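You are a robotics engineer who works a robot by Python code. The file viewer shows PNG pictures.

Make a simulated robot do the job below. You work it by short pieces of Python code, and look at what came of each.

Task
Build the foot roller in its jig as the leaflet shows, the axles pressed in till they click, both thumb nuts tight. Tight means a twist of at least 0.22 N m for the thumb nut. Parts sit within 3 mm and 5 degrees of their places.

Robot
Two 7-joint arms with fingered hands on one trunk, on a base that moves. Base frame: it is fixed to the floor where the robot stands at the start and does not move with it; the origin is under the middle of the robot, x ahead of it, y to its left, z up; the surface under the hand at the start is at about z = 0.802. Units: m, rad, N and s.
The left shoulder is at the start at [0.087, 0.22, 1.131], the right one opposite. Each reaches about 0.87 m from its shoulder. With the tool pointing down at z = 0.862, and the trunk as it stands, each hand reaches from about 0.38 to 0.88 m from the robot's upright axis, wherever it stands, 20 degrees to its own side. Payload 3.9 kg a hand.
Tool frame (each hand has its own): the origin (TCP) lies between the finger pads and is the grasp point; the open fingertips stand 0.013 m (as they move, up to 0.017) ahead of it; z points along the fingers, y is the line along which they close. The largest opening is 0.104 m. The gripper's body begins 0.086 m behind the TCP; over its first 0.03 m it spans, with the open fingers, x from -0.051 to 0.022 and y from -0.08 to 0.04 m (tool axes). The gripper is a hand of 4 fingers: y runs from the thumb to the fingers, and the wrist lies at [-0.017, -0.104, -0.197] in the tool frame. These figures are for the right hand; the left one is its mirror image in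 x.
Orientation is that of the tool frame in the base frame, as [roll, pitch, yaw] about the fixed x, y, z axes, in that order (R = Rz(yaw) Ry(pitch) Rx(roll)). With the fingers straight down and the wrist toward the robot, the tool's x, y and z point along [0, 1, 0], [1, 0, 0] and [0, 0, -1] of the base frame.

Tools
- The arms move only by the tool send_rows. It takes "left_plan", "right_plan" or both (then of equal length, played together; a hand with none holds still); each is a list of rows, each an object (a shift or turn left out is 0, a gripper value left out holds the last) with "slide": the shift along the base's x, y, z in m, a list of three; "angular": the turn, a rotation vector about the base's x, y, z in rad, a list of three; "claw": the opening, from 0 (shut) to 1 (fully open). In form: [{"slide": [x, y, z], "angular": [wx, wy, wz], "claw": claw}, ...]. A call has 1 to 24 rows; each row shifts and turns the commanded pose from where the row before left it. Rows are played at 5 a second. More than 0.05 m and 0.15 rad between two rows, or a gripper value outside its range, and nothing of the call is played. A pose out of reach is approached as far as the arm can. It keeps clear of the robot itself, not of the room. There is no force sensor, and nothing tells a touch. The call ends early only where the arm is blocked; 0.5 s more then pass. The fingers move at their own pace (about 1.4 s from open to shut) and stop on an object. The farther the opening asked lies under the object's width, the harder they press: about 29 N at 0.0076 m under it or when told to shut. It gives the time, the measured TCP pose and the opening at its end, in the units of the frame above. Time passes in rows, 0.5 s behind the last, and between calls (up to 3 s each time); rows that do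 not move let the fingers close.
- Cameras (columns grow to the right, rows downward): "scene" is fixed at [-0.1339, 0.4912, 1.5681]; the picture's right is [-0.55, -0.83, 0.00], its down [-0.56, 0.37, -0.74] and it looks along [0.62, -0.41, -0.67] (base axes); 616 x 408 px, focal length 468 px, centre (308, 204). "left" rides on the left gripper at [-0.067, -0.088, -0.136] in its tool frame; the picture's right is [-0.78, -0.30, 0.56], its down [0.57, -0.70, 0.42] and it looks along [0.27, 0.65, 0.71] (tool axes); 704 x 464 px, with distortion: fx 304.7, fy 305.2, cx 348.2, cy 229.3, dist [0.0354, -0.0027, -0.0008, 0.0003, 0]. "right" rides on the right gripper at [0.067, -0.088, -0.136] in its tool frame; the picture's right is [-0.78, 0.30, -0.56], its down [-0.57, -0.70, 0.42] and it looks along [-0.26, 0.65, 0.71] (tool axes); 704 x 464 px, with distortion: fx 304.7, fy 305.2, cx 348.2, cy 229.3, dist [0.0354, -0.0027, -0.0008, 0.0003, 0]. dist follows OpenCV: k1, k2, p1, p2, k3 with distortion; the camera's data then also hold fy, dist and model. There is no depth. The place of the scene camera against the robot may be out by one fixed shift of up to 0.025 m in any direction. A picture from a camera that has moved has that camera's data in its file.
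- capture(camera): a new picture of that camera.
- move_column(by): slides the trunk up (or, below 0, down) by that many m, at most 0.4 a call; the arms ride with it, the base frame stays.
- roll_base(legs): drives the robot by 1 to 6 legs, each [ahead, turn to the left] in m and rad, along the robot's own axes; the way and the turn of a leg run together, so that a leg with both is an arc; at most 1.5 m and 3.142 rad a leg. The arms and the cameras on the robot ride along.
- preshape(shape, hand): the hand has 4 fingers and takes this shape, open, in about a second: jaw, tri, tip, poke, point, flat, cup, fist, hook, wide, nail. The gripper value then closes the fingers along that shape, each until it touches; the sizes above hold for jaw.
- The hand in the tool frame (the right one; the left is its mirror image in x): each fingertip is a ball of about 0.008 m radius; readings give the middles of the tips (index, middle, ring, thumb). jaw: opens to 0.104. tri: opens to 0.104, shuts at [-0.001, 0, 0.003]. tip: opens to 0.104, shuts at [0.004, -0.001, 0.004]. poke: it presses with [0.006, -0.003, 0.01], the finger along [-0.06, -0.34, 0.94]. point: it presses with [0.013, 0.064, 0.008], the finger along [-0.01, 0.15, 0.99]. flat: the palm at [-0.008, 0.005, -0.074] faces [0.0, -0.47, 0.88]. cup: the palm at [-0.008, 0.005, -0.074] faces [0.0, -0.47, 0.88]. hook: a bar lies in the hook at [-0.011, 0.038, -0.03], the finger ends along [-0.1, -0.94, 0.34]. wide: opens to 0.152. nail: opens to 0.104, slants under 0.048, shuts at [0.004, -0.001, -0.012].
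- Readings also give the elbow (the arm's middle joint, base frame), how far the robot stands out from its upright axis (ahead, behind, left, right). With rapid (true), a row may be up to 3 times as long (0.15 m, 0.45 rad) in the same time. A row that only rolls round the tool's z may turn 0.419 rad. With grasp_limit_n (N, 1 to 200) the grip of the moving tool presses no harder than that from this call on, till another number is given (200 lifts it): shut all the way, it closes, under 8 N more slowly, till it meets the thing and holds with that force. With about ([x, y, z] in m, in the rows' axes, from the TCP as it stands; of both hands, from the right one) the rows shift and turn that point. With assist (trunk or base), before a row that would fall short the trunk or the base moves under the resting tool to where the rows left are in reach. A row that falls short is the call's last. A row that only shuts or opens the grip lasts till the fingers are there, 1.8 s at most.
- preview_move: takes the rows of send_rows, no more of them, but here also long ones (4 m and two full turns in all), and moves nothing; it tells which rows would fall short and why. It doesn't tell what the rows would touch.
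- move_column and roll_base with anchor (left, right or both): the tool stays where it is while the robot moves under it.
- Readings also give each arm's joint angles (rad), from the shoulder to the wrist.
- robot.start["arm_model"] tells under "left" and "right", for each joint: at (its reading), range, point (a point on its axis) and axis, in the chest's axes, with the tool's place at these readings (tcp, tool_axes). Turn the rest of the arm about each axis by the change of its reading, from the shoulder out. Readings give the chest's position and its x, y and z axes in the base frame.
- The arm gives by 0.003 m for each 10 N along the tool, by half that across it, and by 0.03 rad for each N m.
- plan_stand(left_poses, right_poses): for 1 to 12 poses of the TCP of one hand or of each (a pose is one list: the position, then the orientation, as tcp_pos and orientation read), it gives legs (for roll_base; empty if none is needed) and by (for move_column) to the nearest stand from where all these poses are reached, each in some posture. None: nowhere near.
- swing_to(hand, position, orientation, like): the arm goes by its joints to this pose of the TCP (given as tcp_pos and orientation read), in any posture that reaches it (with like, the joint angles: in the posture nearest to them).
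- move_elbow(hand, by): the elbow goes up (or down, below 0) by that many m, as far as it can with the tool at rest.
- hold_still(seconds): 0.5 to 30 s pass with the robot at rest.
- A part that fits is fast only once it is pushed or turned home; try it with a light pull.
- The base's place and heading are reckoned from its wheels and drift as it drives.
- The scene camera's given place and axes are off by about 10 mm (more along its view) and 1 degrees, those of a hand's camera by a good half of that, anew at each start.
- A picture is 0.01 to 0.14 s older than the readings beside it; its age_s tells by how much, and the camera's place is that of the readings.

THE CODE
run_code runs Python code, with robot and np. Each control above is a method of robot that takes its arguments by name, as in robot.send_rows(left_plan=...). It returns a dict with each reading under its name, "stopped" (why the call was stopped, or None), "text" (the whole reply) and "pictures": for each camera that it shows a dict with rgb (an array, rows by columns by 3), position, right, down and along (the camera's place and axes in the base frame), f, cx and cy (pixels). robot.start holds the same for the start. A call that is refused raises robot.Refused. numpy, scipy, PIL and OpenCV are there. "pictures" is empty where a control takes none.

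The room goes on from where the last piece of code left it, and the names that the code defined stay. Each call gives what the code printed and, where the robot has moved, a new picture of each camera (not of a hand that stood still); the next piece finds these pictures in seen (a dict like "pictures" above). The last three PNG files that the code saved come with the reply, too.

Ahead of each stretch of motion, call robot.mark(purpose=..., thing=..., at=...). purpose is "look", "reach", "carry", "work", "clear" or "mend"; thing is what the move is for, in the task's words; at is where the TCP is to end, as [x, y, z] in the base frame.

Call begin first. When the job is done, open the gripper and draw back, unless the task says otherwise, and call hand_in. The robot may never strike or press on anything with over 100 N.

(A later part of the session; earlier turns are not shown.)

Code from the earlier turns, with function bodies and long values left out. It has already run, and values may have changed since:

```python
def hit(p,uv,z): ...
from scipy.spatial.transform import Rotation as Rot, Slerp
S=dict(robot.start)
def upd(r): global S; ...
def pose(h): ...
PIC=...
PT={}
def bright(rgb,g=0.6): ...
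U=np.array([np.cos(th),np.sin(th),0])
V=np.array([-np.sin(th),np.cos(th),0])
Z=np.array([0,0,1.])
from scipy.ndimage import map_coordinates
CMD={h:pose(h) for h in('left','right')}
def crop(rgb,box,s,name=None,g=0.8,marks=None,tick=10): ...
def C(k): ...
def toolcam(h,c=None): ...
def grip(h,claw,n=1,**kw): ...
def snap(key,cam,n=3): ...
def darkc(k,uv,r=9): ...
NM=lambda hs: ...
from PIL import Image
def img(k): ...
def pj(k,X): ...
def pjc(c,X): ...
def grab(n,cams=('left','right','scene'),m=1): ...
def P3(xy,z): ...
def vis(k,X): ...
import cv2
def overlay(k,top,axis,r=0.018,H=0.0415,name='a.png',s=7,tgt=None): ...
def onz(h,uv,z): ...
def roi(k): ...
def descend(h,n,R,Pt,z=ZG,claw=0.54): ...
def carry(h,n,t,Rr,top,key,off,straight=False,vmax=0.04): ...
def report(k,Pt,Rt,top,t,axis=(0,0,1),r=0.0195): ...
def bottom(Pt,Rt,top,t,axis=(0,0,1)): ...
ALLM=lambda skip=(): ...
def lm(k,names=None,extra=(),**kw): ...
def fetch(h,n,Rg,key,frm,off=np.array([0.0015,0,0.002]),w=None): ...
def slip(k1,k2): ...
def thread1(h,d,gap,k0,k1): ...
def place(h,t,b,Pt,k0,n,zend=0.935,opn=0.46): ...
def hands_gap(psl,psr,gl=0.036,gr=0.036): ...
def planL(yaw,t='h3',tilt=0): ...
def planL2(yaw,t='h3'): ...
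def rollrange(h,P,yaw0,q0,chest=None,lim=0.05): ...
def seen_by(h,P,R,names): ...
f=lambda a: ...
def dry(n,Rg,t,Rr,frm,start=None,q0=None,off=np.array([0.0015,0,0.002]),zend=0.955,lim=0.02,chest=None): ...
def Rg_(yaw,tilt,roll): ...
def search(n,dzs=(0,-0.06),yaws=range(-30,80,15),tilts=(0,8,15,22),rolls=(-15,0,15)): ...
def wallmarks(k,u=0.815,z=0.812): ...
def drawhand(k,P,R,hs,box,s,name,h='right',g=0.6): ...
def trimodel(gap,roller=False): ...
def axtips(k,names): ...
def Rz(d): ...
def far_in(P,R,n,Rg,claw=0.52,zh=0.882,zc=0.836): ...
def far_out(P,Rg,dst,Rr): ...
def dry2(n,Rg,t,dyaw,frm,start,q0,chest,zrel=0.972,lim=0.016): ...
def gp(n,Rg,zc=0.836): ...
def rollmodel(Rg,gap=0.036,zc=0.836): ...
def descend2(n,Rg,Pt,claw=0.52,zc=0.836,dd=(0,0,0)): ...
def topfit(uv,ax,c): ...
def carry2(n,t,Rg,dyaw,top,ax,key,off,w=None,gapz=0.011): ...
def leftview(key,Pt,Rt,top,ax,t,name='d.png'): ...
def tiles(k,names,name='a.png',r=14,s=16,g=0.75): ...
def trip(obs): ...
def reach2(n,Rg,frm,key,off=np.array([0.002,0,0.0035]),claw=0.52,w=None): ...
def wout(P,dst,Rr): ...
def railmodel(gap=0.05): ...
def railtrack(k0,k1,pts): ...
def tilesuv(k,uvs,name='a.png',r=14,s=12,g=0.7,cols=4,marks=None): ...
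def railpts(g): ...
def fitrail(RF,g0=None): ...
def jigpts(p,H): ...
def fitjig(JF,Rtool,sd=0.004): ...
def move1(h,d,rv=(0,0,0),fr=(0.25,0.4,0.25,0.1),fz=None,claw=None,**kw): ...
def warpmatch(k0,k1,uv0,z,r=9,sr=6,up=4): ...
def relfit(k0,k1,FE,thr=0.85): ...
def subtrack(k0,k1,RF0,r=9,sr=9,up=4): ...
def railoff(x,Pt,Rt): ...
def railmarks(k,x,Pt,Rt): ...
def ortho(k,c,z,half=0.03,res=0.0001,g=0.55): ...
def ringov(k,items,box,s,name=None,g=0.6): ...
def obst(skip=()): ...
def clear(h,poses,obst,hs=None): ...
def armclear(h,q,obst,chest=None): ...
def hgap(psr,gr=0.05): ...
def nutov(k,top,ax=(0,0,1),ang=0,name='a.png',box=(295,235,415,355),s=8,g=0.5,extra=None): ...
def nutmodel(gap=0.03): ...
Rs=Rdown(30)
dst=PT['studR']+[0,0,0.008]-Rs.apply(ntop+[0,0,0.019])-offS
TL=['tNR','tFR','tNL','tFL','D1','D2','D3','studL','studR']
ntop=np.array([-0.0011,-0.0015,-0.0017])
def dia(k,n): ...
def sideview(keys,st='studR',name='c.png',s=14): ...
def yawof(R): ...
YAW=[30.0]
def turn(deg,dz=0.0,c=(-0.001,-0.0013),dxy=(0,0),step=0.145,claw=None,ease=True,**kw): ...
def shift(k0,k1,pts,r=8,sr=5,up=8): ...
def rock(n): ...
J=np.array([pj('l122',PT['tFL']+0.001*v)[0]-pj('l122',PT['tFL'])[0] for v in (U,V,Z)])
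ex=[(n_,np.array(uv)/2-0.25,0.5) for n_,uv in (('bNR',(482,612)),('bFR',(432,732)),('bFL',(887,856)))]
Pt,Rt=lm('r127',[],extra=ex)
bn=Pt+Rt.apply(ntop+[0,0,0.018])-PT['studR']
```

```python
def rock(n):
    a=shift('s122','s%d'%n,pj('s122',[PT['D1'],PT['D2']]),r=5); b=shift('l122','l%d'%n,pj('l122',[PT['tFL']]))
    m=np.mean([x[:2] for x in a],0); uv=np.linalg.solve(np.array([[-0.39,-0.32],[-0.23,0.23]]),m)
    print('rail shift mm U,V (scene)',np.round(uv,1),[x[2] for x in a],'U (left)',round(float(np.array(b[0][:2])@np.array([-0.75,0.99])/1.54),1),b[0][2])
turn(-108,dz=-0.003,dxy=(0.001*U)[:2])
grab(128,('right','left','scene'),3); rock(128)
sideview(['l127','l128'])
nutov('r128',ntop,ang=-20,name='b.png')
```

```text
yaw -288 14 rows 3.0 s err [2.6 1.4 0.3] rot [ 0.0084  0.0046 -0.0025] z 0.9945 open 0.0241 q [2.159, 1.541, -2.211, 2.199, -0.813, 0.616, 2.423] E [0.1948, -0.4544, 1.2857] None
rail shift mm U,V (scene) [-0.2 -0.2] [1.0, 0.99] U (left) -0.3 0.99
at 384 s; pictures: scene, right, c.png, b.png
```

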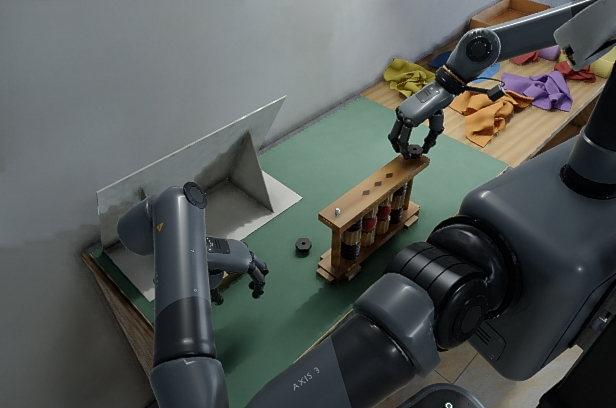

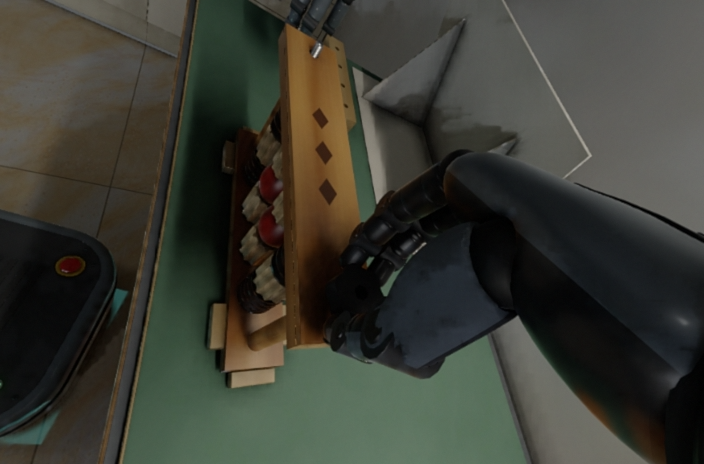

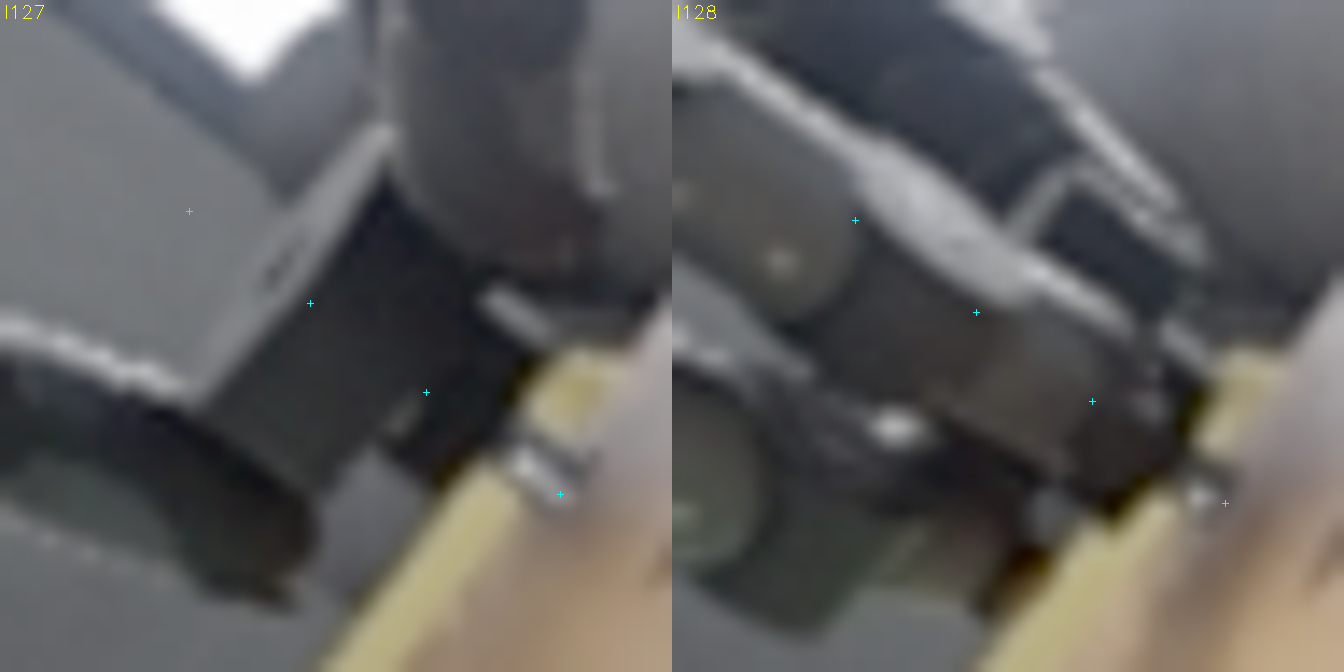

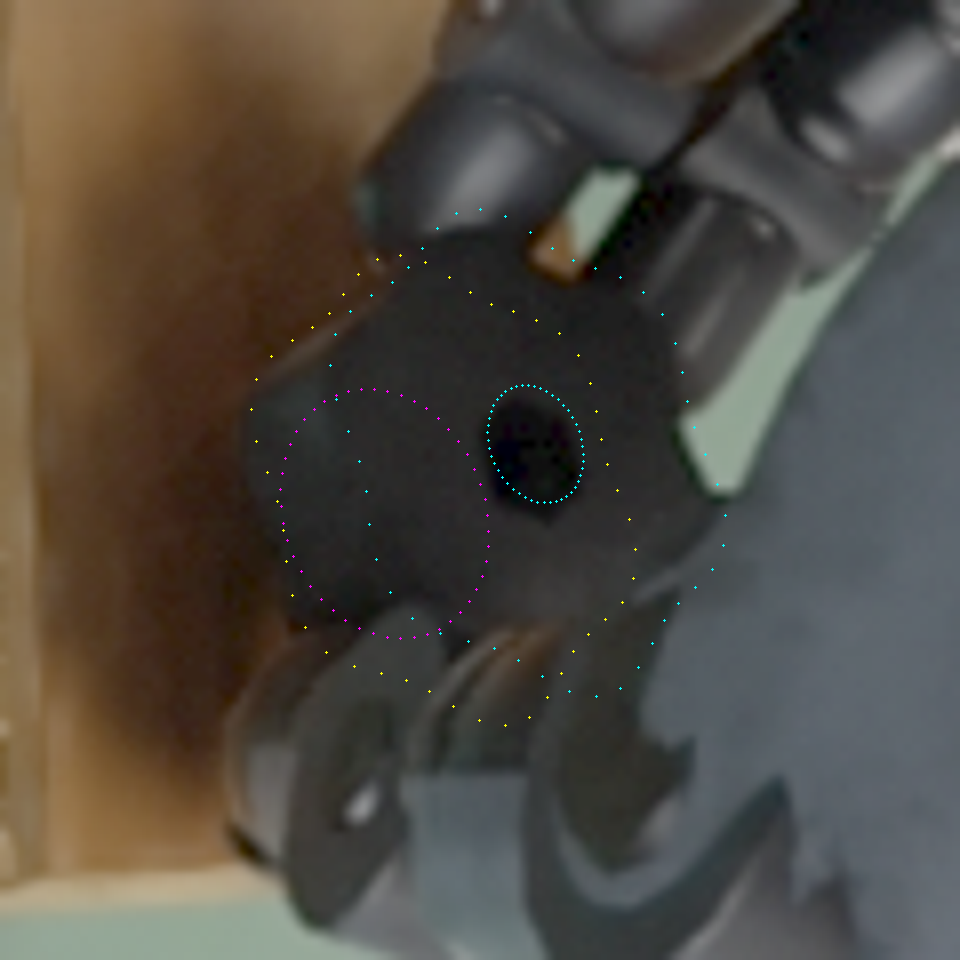

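```python
cN=np.array([-0.001,-0.0013,0]); XS=dst+Rs.apply(cN)+[-0.0002,0.0002,0]; print('axis (cmd)',XS)
def unwind(yaw1,z,X,opn=0.56,step=0.38,endclaw=0.46):
    h='right'; P,R=CMD[h]; a=np.radians(yaw1-YAW[0]); R1=Rot.from_rotvec([0,0,a])*R; P1=P3(X,z)-R1.apply(cN)
    Pm=P3(X,max(z,P[2])+0.002); n=int(np.ceil((a-0.28)/step))
    rows=[{'claw':opn},{'slide':(Pm-P).tolist(),'angular':[0,0,0.14],'claw':opn}]+[{'angular':[0,0,float((a-0.28)/n)],'claw':opn} for _ in range(n)]+[{'slide':(P1-Pm).tolist(),'angular':[0,0,0.14],'claw':endclaw}]
    t=robot.preview_move(right_plan=rows)['text'].split('\n')[0]
    if not t.startswith('every row'): print('NOT MOVED',t); raise RuntimeError('preview')
    t0=S['clock']; r=upd(robot.send_rows(right_plan=rows)); CMD[h]=(P1,R1); YAW[0]=yaw1
    p,Rm=pose(h); print('yaw',round(YAW[0]),len(rows),'rows',round(r['clock']-t0,1),'s err',np.round((p-CMD[h][0])*1000,1),'rot',np.round((Rm*CMD[h][1].inv()).as_rotvec(),4),'z',p[2],'open',r['right_opening'],'q',r['right_joint angles'],'E',r['right_elbow'],r['stopped'])
    if r['stopped']: print(r['text'][:400]); raise RuntimeError('stopped')
unwind(22,CMD['right'][0][2]+0.0005,XS)
grab(129,('right','left','scene'),3); rock(129)
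sideview(['l124','l129'])
nutov('r129',ntop,ang=-30,name='b.png')
crop(img('r129'),(0,0,704,464),2,'a.png',g=0.6,marks=pj('r129',[PT[n_] for n_ in TL+['bNR','bFR']]))
```

```text
axis (cmd) [ 0.4075 -0.0889  1.0102]
yaw 22 17 rows 5.1 s err [1.2 1.4 1.4] rot [-0.0027 -0.0039  0.0012] z 0.9961 open 0.0488 q [2.044, 1.52, -1.782, 2.382, -1.719, 0.918, -2.143] E [0.2012, -0.4495, 1.2906] None
rail shift mm U,V (scene) [-0.  0.] [1.0, 0.99] U (left) -0.1 1.0
at 389 s; pictures: scene, right, c.png, b.png, a.png
```

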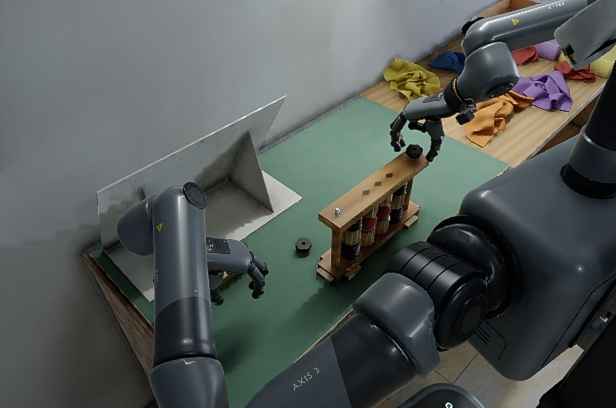

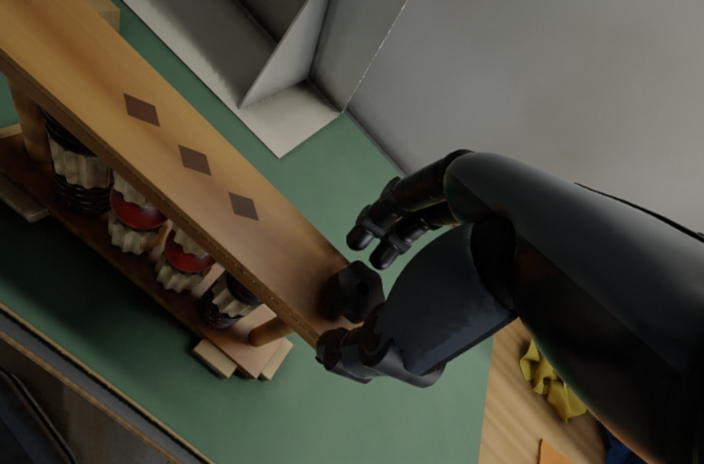

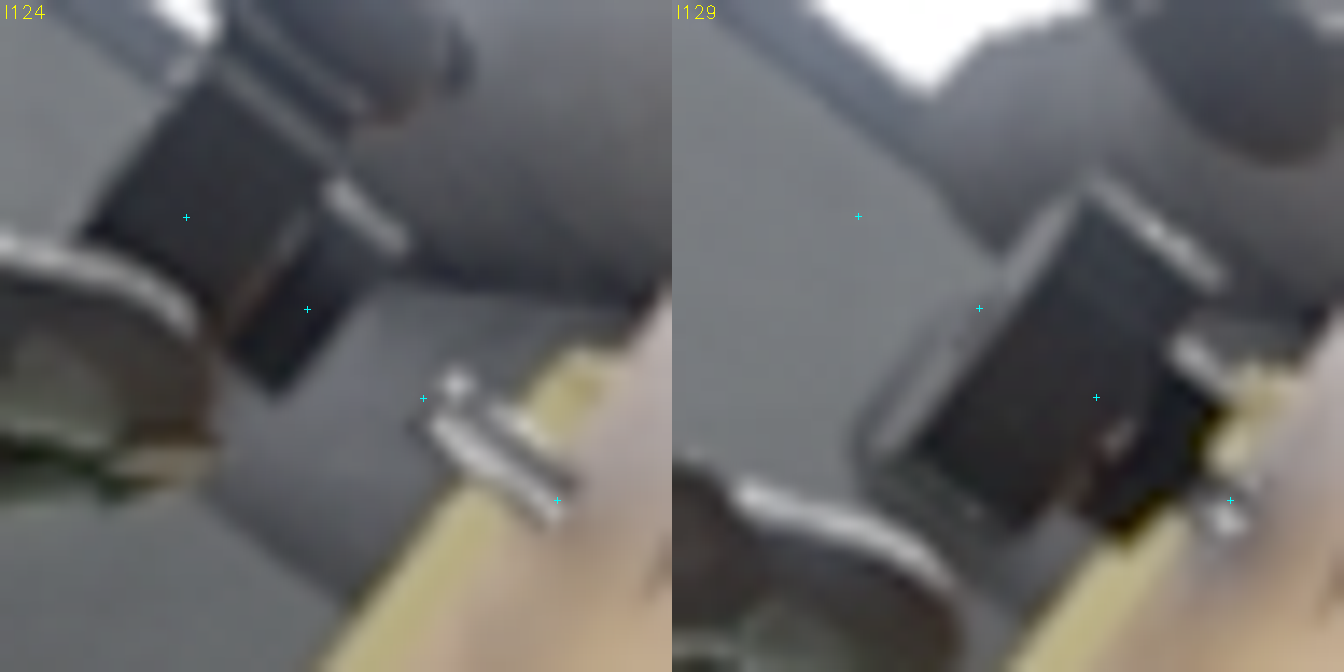

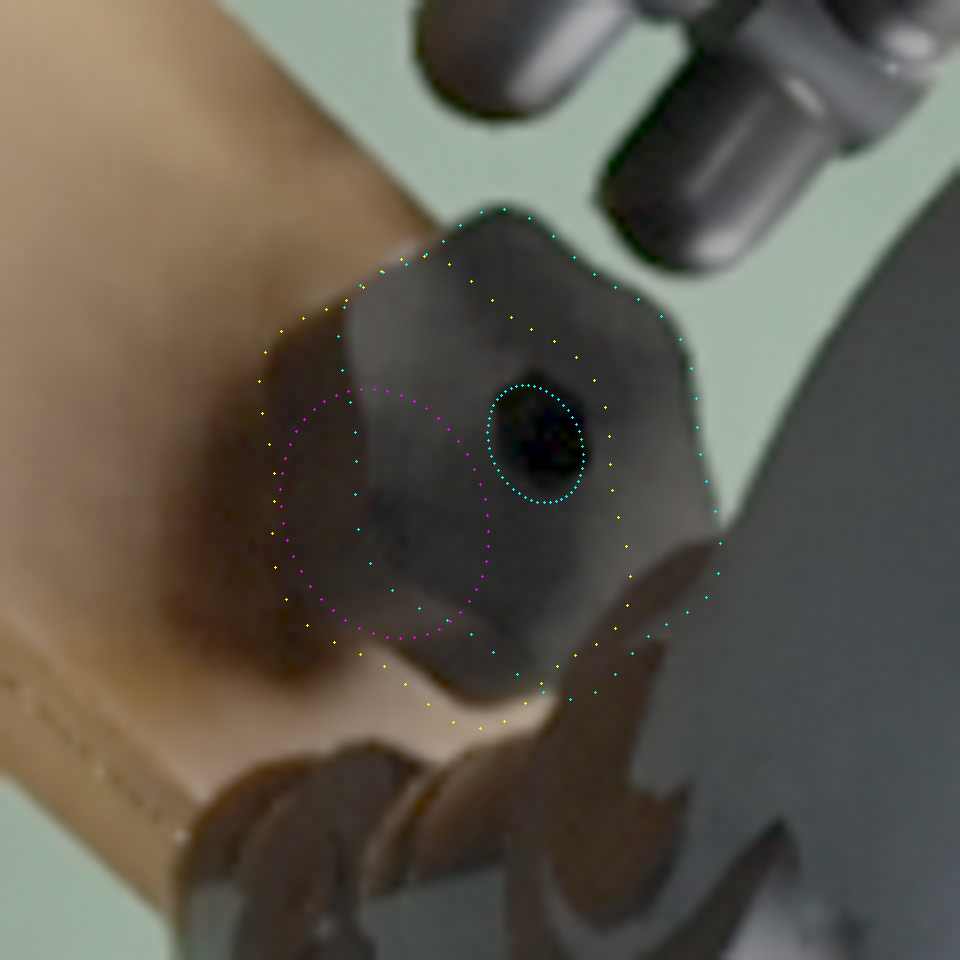

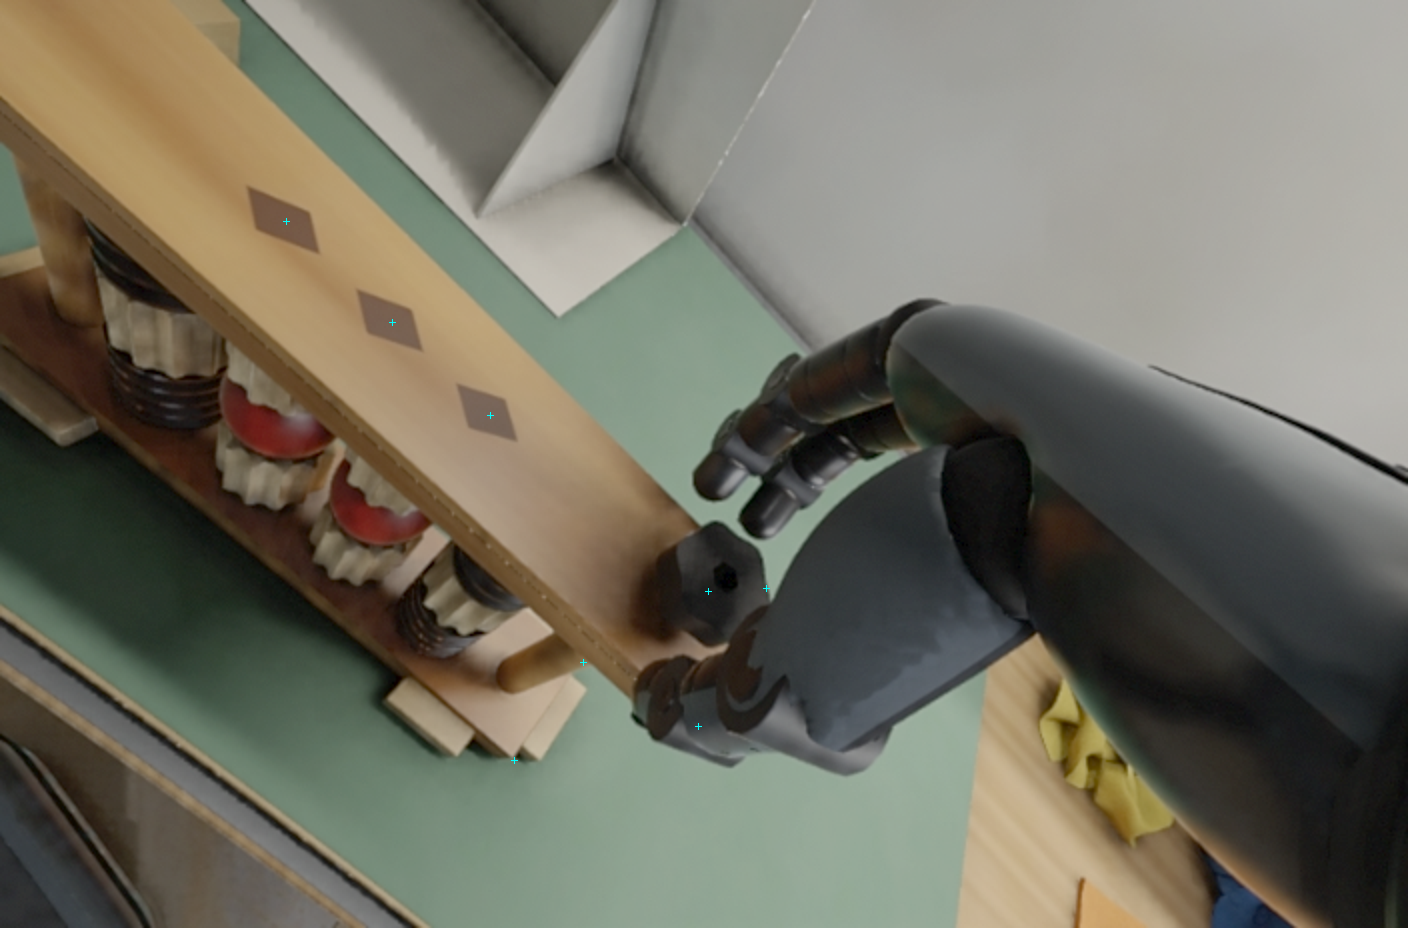

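```python
grip('right',0.0,grasp_limit_n=10)
snap('r130g','right',2)
move1('right',[0,0,-0.0015],fr=(1,))
turn(-170,dz=-0.001,dxy=(0.0012*U)[:2])
grab(130,('right','left','scene'),3); rock(130)
sideview(['l129','l130'])
Image.fromarray(np.hstack([nutov(k_,ntop,ang=-30,name=None,s=6) for k_ in ('r130g','r130')])).save('b.png')
```

```text
opening 0.0281 tips [[0.009, 0.0205, 0.0039], [-0.0116, 0.0213, 0.0039], [-0.0304, -0.0074, -0.0591], [0.0005, -0.0223, 0.0024]] err [1.3 1.3 0.9] None 391.0
err mm [1.3 1.6 2.7] rot [ 0.0021 -0.0052 -0.0038] pos [ 0.4096 -0.0859  0.9959] open 0.0278 None 391.7
yaw -148 22 rows 4.8 s err [ 2.  -2.1  2.3] rot [-0.002  -0.0006 -0.0047] z 0.9945 open 0.0285 q [2.049, 0.84, -1.986, 1.649, -0.766, 1.758, 0.354] E [0.3262, -0.3029, 1.3036] None
rail shift mm U,V (scene) [-2.4 -0.4] [0.98, 0.97] U (left) -2.5 0.85
at 396 s; pictures: scene, right, c.png, b.png
```

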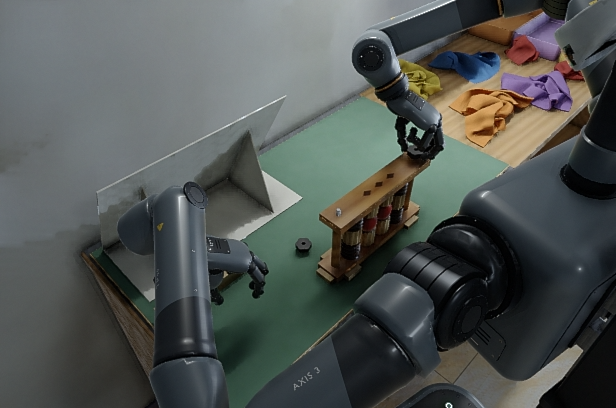

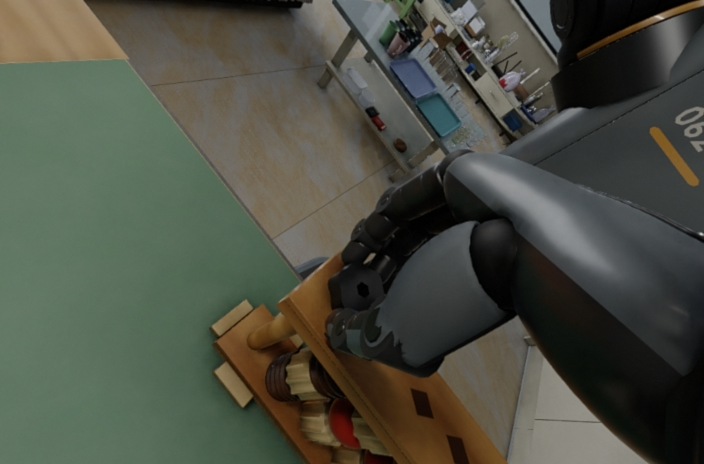

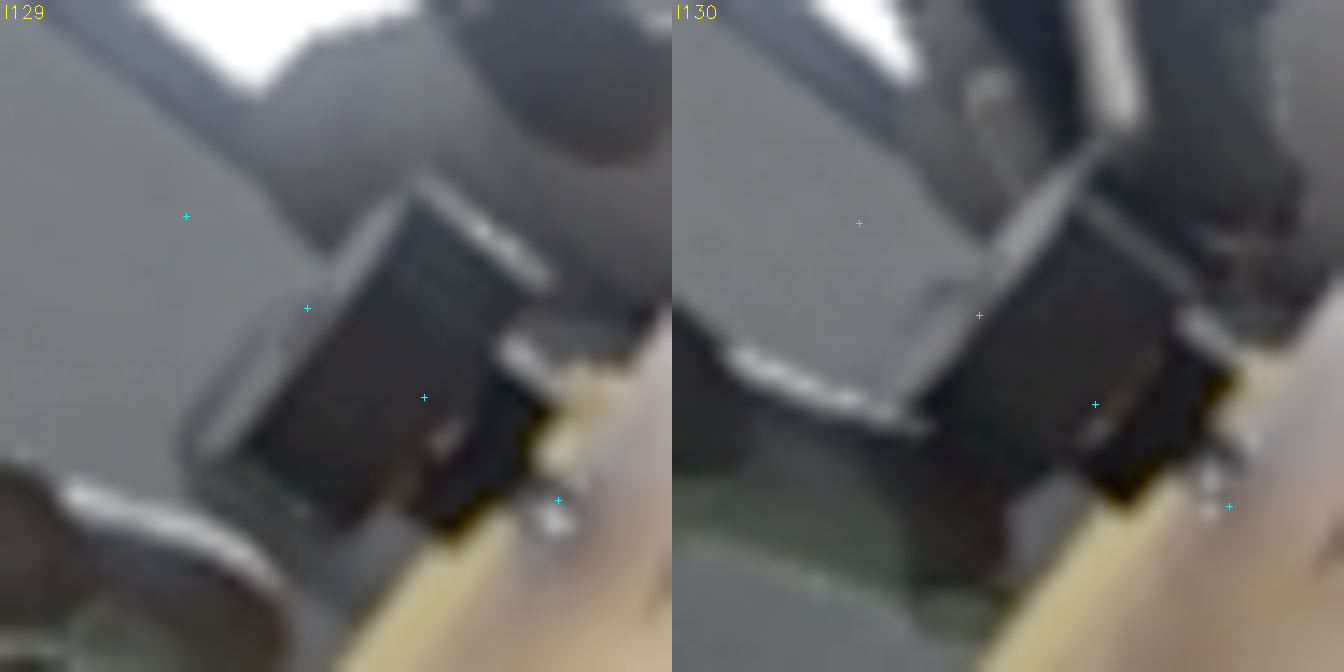

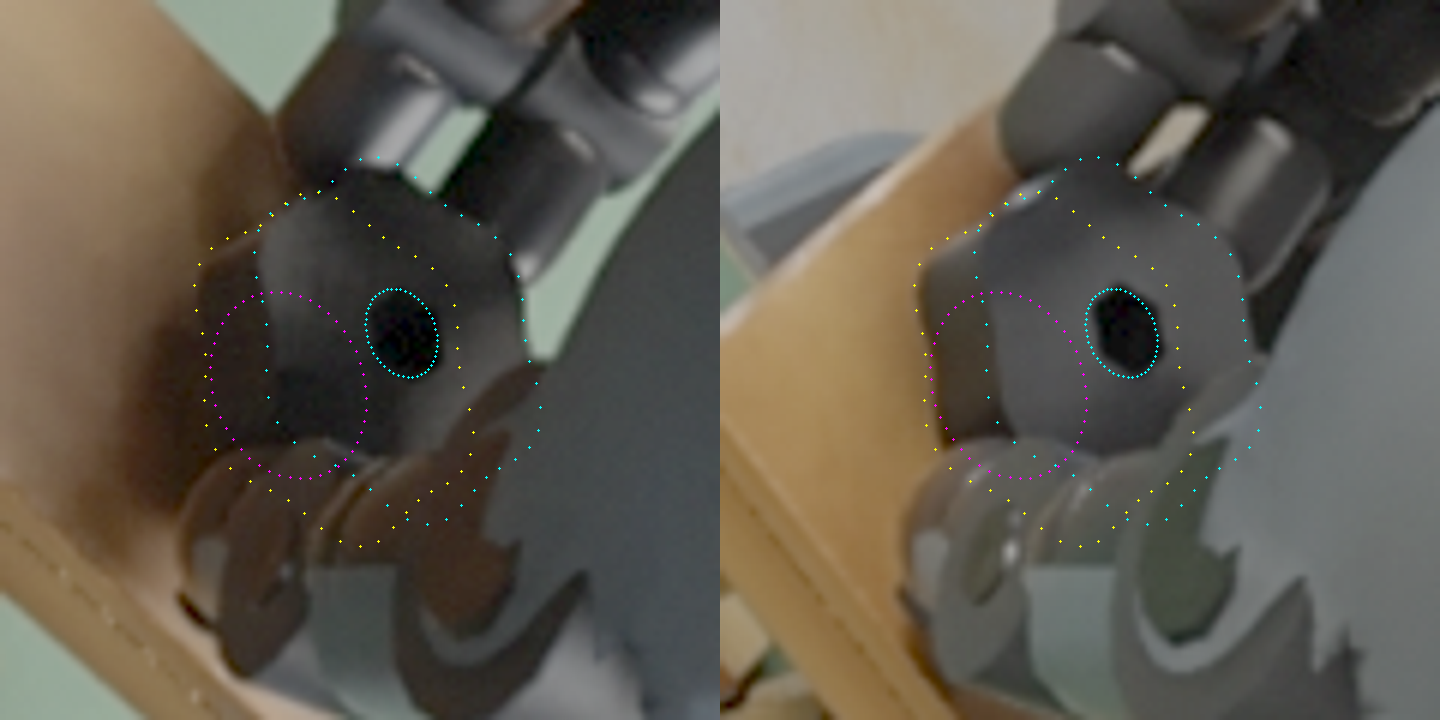

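```python
snap('l130','left',8)
def sideortho(k,st='studR',du=0,half=0.03,res=0.0001,g=0.6,z0=0.965):
    us=np.arange(-half,half,res); zs=np.arange(z0+0.05,z0,-res); UU,ZZ=np.meshgrid(us,zs)
    P=(PT[st]*[1,1,0])[None,None]+(UU+du)[...,None]*U+ZZ[...,None]*Z; uv=pj(k,P.reshape(-1,3)).reshape(UU.shape+(2,)).astype(np.float32)
    im=cv2.remap(np.array(bright(img(k),g)),uv[...,0],uv[...,1],cv2.INTER_CUBIC)
    for z in np.arange(z0+0.005,z0+0.05,0.005):
        y=int((z0+0.05-z)/res); cv2.line(im,(0,y),(12,y),(0,255,255),1); cv2.putText(im,'%.3f'%z,(14,y+4),0,0.4,(255,255,0),1); cv2.line(im,(len(us)//2-3,y),(len(us)//2+3,y),(0,255,255),1)
    cv2.putText(im,k,(60,16),0,0.6,(255,255,0),1); return im
# keep one camera pose for all side views; only the picture shift of the far background is taken out
base=PIC['l122'][1]
def fixleft(k):
    cam,q=PIC[k]; q=dict(q)
    for f_ in ('position','right','down','along'): q[f_]=base[f_]
    PIC[k]=(cam,q)
    return shift('l122',k,[(300,60),(500,135),(620,60)],r=14,sr=3)
for n_ in (124,125,126,127,128,129,130): print(n_,[tuple(float(x) for x in s_) for s_ in fixleft('l%d'%n_)])
Image.fromarray(np.vstack([np.hstack([sideortho('l%d'%n_,half=0.022) for n_ in r_]) for r_ in ((125,126,127),(128,129,130))])).save('a.png')
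```

```text
124 [(-0.12, 0.0, 1.0), (0.0, 0.12, 0.99), (-0.25, 0.12, 0.99)]
125 [(0.0, 0.12, 1.0), (0.0, -0.12, 0.99), (0.0, -0.12, 1.0)]
126 [(-0.12, 0.0, 1.0), (0.12, 0.0, 0.99), (0.0, -0.12, 1.0)]
127 [(0.12, 0.0, 1.0), (0.0, 0.0, 0.99), (0.12, 0.25, 1.0)]
128 [(0.0, 0.0, 1.0), (0.0, 0.12, 0.99), (0.12, 0.25, 1.0)]
129 [(0.12, 0.12, 1.0), (0.0, 0.0, 0.99), (0.12, 0.12, 1.0)]
130 [(-0.12, 0.12, 1.0), (0.0, 0.12, 0.99), (0.12, 0.38, 0.99)]
at 396 s; pictures: a.png
```

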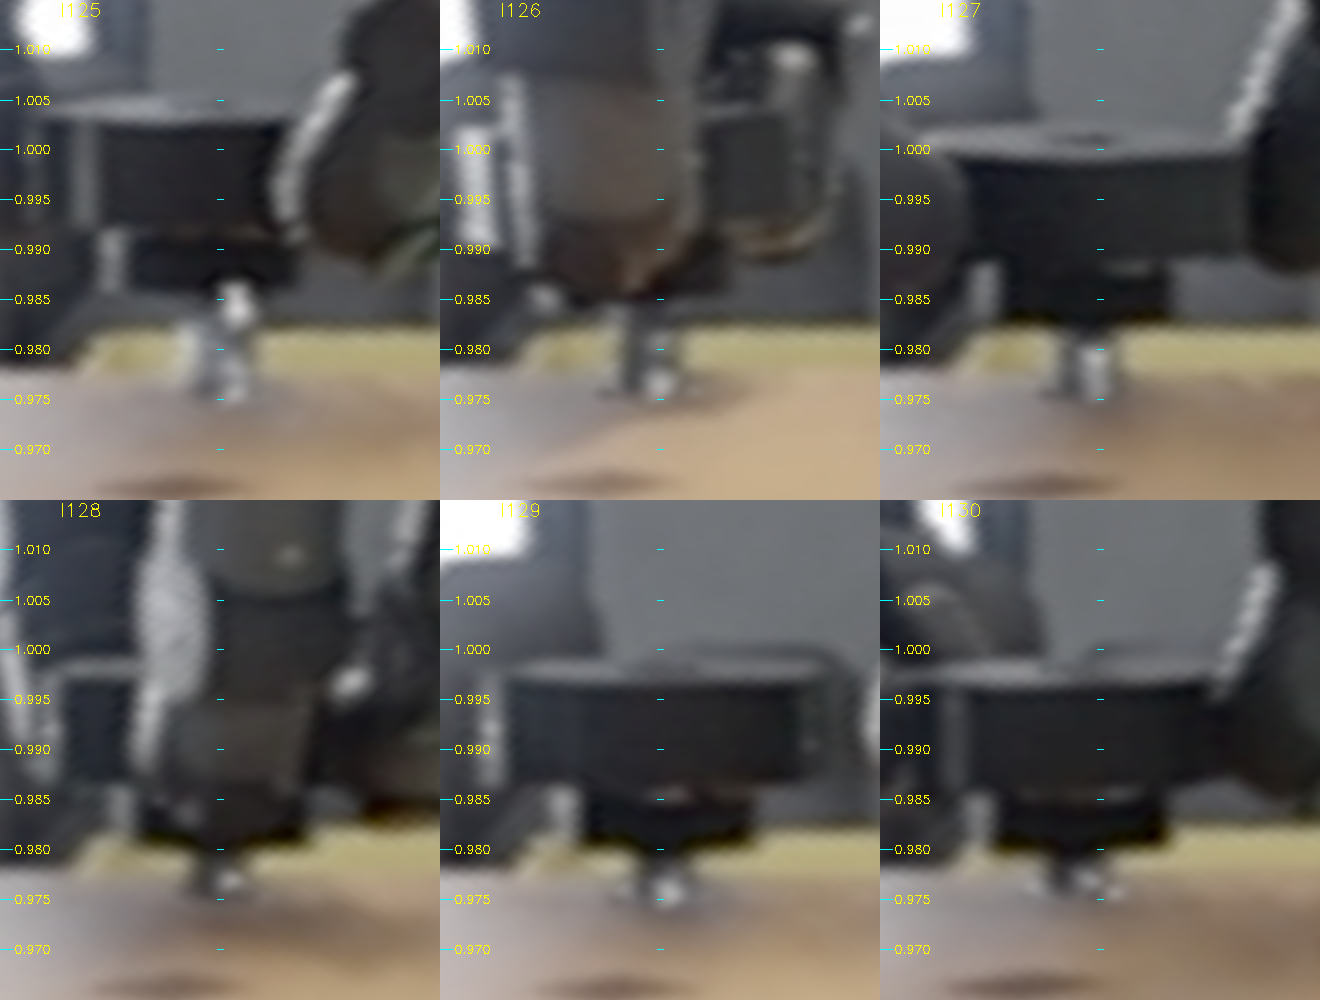

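```python
cN=np.array([-0.0015,0.0,0]); XS=XS+np.array([0.0014,0,0])
def turn2(deg,dz=0.0,X=None,step=0.145,t_e=0.35,ein=True,eout=True,**kw):
    h='right'; X=XS if X is None else X; a=np.radians(deg); n=int(np.ceil(abs(a)/step+0.5*ein+0.5*eout)); wt=np.ones(n)
    if n>=3:
        if ein: wt[0]=0.5
        if eout: wt[-1]=0.5
    f=np.concatenate([[0],np.cumsum(wt)/wt.sum()]); P,R=CMD[h]; e0=(P+R.apply(cN)-X)*[1,1,0]; ps=[]
    for t in f:
        Ri=Rot.from_rotvec([0,0,a*t])*R; ps.append((P3(X,P[2]+t*dz)+max(0,1-t/t_e)*e0-Ri.apply(cN),Ri))
    rows=[{'slide':(p1[0]-p0[0]).tolist(),'angular':[0,0,float(a*(t1-t0))]} for p0,p1,t0,t1 in zip(ps[:-1],ps[1:],f[:-1],f[1:])]
    assert len(rows)<=24
    t=robot.preview_move(right_plan=rows)['text'].split('\n')[0]
    if not t.startswith('every row'): print('NOT MOVED',t); raise RuntimeError('preview')
    t0=S['clock']; r=upd(robot.send_rows(right_plan=rows,**kw)); CMD[h]=ps[-1]; YAW[0]+=deg
    p,Rm=pose(h); print('yaw',round(YAW[0]),len(rows),'rows',round(r['clock']-t0,1),'s err',np.round((p-CMD[h][0])*1000,1),'rot',np.round((Rm*CMD[h][1].inv()).as_rotvec(),4),'z',p[2],'open',r['right_opening'],'q',r['right_joint angles'],r['stopped'])
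    if r['stopped']: print(r['text'][:400]); raise RuntimeError('stopped')
    return r
print(np.round((CMD['right'][0]+CMD['right'][1].apply(cN)-XS)*1000,1))
turn2(-142)
grab(131,('right','left','scene'),3); rock(131); fixleft('l131')
Image.fromarray(np.hstack([sideortho('l%d'%n_,half=0.022) for n_ in (128,130,131)])).save('a.png')
Image.fromarray(np.hstack([nutov(k_,ntop,ang=-30,name=None,s=6) for k_ in ('r130','r131')])).save('b.png')
```

```text
[ -1.6  -0.  -18. ]
yaw -290 19 rows 4.2 s err [1.7 0.5 2.7] rot [ 0.0059 -0.     -0.0055] z 0.9949 open 0.0285 q [2.14, 1.555, -2.185, 2.211, -0.874, 0.609, 2.505] None
rail shift mm U,V (scene) [-0.  0.] [1.0, 0.99] U (left) 0.2 1.0
at 401 s; pictures: scene, right, a.png, b.png
```

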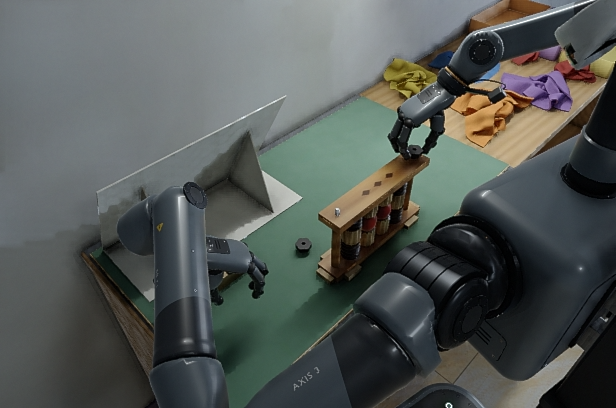

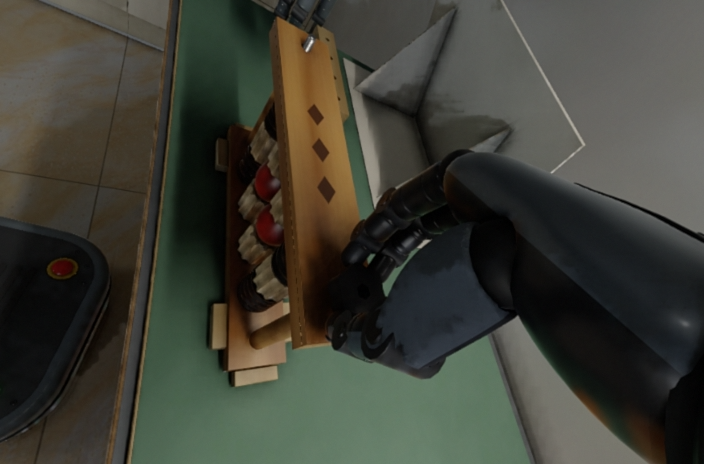

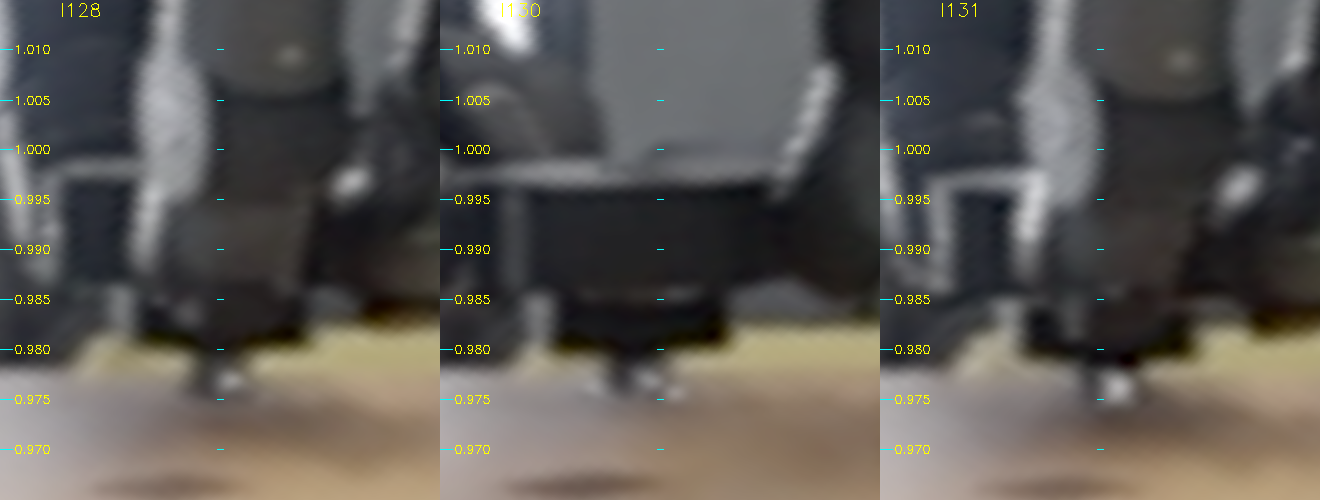

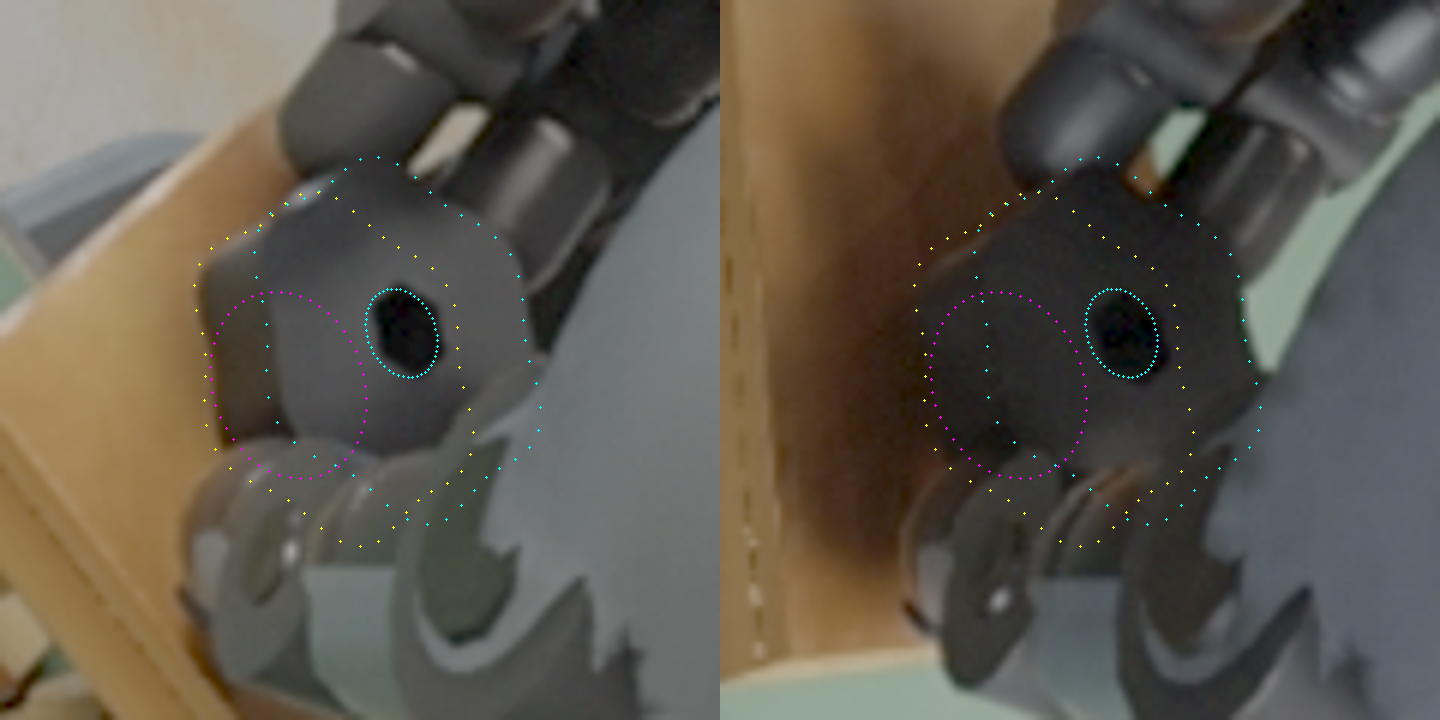

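```python
def nutangle(k,top=None):
    # angle of the lobes in the tool frame, from the outline's edges
    tc=toolcam('right'); g=np.sqrt(img(k).astype(np.float32)); gx=cv2.Sobel(g,cv2.CV_32F,1,0,ksize=3); gy=cv2.Sobel(g,cv2.CV_32F,0,1,ksize=3); E=np.minimum(np.sqrt((gx**2+gy**2).sum(2)),6)
    uv=darkc(k,pjc(tc,ntop)[0],7)[0]; top=onz('right',uv,ntop[2]); best=[]
    t=np.radians(np.arange(-110,125,3))
    for ang in range(-60,0,2):
        r_=0.0163+0.0011*np.cos(6*(t-np.radians(ang))); sc=0
        for z,m in ((0,t>-9),(0.0105,t>np.radians(75))):
            p=pjc(tc,top+np.stack([r_*np.sin(t),r_*np.cos(t),0*t+z],1)[m]); sc+=map_coordinates(E,[p[:,1],p[:,0]],order=1).sum()
        best.append((sc,ang))
    return max(best)[1],np.round(top*1000,1)
print([nutangle(k_) for k_ in ('r124','r126','r127','r128','r129','r130g','r130','r131')])
unwind(18,CMD['right'][0][2]+0.001,XS-[0.0003,0,0])
grab(132,('right','left'),3); fixleft('l132'); print(nutangle('r132'))
grip('right',0.0,grasp_limit_n=10); snap('r132g','right',2)
turn2(-160,dz=-0.0016)
grab(133,('right','left','scene'),3); rock(133); fixleft('l133'); print(nutangle('r132g'),nutangle('r133'))
turn2(-150,dz=-0.0005)
grab(134,('right','left','scene'),3); rock(134); fixleft('l134'); print(nutangle('r134'))
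Image.fromarray(np.hstack([sideortho('l%d'%n_,half=0.022) for n_ in (132,133,134)])).save('a.png')
Image.fromarray(np.hstack([nutov(k_,ntop,ang=-30,name=None,s=5,box=(315,250,405,340)) for k_ in ('r132g','r133','r134')])).save('b.png')
```

```text
[(-20, array([-0.8, -1.9, -1.7])), (-22, array([-1.3, -1.5, -1.7])), (-20, array([-1.1, -2.3, -1.7])), (-18, array([-1.1, -2.8, -1.7])), (-26, array([-1.3, -0.6, -1.7])), (-28, array([-1.6, -1.7, -1.7])), (-24, array([-1.8, -1. , -1.7])), (-26, array([-2.3, -1.4, -1.7]))]
yaw 18 17 rows 5.1 s err [2.4 1.  3.3] rot [-0.0043  0.0003  0.003 ] z 0.9965 open 0.0491 q [2.014, 1.497, -1.733, 2.382, -1.744, 0.977, -2.051] E [0.2093, -0.4497, 1.2877] None
(-28, array([-0.5, -1.7, -1.7]))
opening 0.0273 tips [[0.0096, 0.0212, 0.0036], [-0.0116, 0.0221, 0.003], [-0.03, -0.007, -0.0597], [0.0006, -0.0217, 0.0026]] err [2.2 0.5 1.9] None 407.5
yaw -142 21 rows 4.6 s err [ 2.3 -0.4  1.6] rot [-0.0005 -0.0009 -0.0044] z 0.9932 open 0.0262 q [2.019, 0.831, -1.936, 1.649, -0.836, 1.791, 0.297] None
rail shift mm U,V (scene) [-1.5 -0.4] [0.98, 0.97] U (left) -1.7 0.9
(-26, array([-1.3, -1.2, -1.7])) (-32, array([-1.4, -1.3, -1.7]))
yaw -292 20 rows 4.4 s err [1.8 1.1 2.3] rot [ 0.0032  0.0009 -0.0026] z 0.9934 open 0.0257 q [2.204, 1.55, -2.25, 2.222, -0.881, 0.586, 2.543] None
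rail shift mm U,V (scene) [-0.  0.] [1.0, 0.99] U (left) -0.1 1.0
(-24, array([-1.8, -1.9, -1.7]))
at 416 s; pictures: scene, right, a.png, b.png
```

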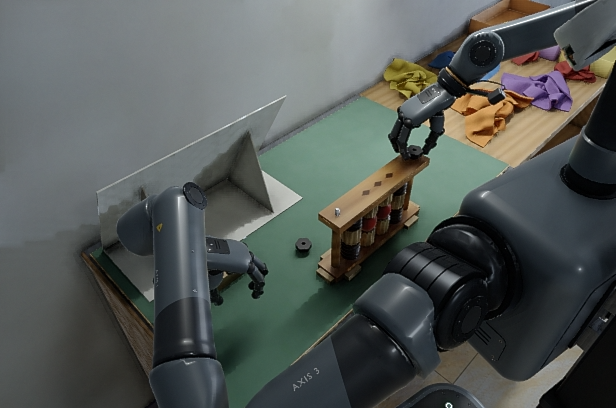

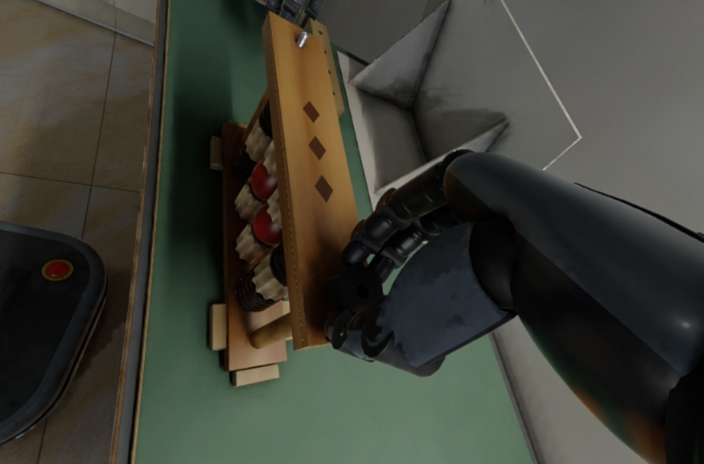

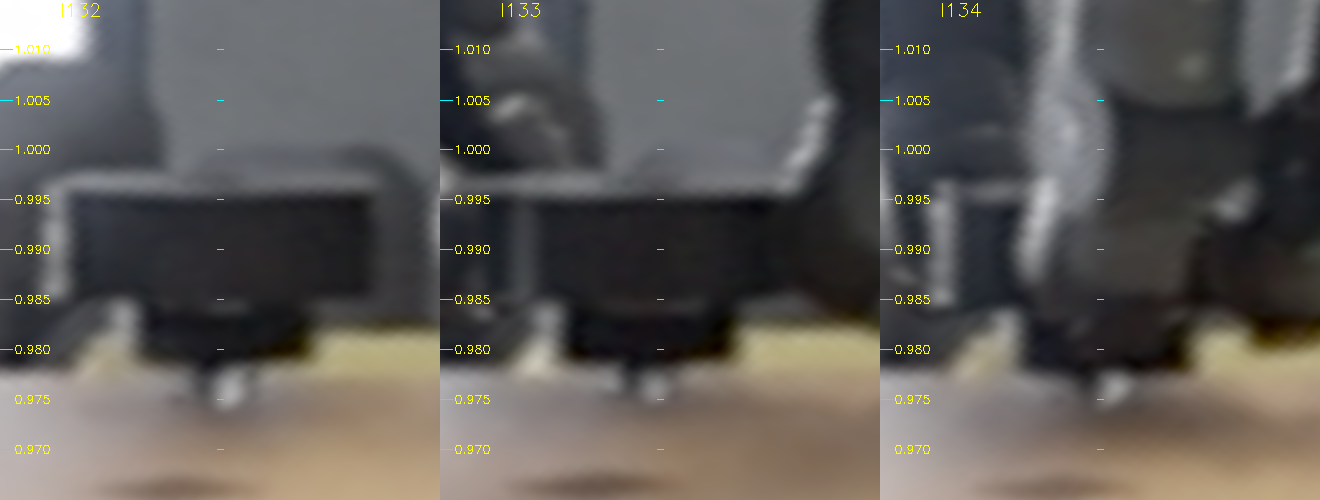

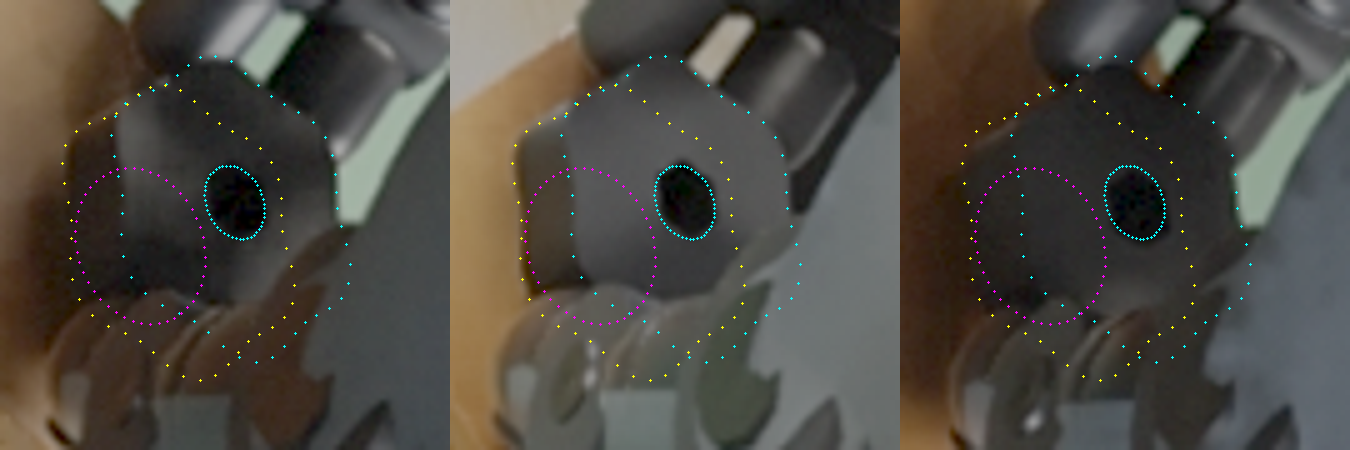

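```python
unwind(16,CMD['right'][0][2]+0.0008,XS)
grab(135,('right','left'),3); fixleft('l135'); print(nutangle('r135'))
grip('right',0.0,grasp_limit_n=10); snap('r135g','right',2); print(nutangle('r135g'))
turn2(-150,dz=-0.0014,X=XS+[0.0005,0,0])
grab(136,('right','left','scene'),3); rock(136); fixleft('l136'); print(nutangle('r136'),S['right_fingertips'])
Image.fromarray(np.hstack([sideortho('l%d'%n_,half=0.022) for n_ in (132,135,136)])).save('a.png')
Image.fromarray(np.hstack([nutov(k_,ntop,ang=-30,name=None,s=5,box=(315,250,405,340)) for k_ in ('r135','r135g','r136')])).save('b.png')
```

```text
yaw 16 17 rows 4.9 s err [ 1.3 -0.1  1.9] rot [-0.002  -0.0074  0.001 ] z 0.9938 open 0.0493 q [2.026, 1.484, -1.744, 2.389, -1.77, 0.995, -1.986] E [0.2104, -0.4445, 1.2906] None
(-34, array([-1. , -0.9, -1.7]))
opening 0.0285 tips [[0.009, 0.0216, 0.0036], [-0.0114, 0.0211, 0.0032], [-0.0303, -0.0066, -0.0584], [-0.0002, -0.0224, 0.0017]] err [ 1.1 -0.2  1.7] None 422.9
(-34, array([-1.4, -0.4, -1.7]))
yaw -134 20 rows 4.4 s err [ 2.  -0.2  2.6] rot [-0.0018 -0.001  -0.0021] z 0.9931 open 0.0286 q [2.049, 0.806, -1.95, 1.663, -0.883, 1.794, 0.185] None
rail shift mm U,V (scene) [-0.6 -0.1] [0.99, 0.97] U (left) -0.8 0.95
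(-34, array([-1.3, -1.1, -1.7])) [[0.009, 0.0216, 0.0036], [-0.0106, 0.0211, 0.0032], [-0.0296, -0.004, -0.0654], [0.0004, -0.023, 0.0025]]
at 427 s; pictures: scene, right, a.png, b.png
```

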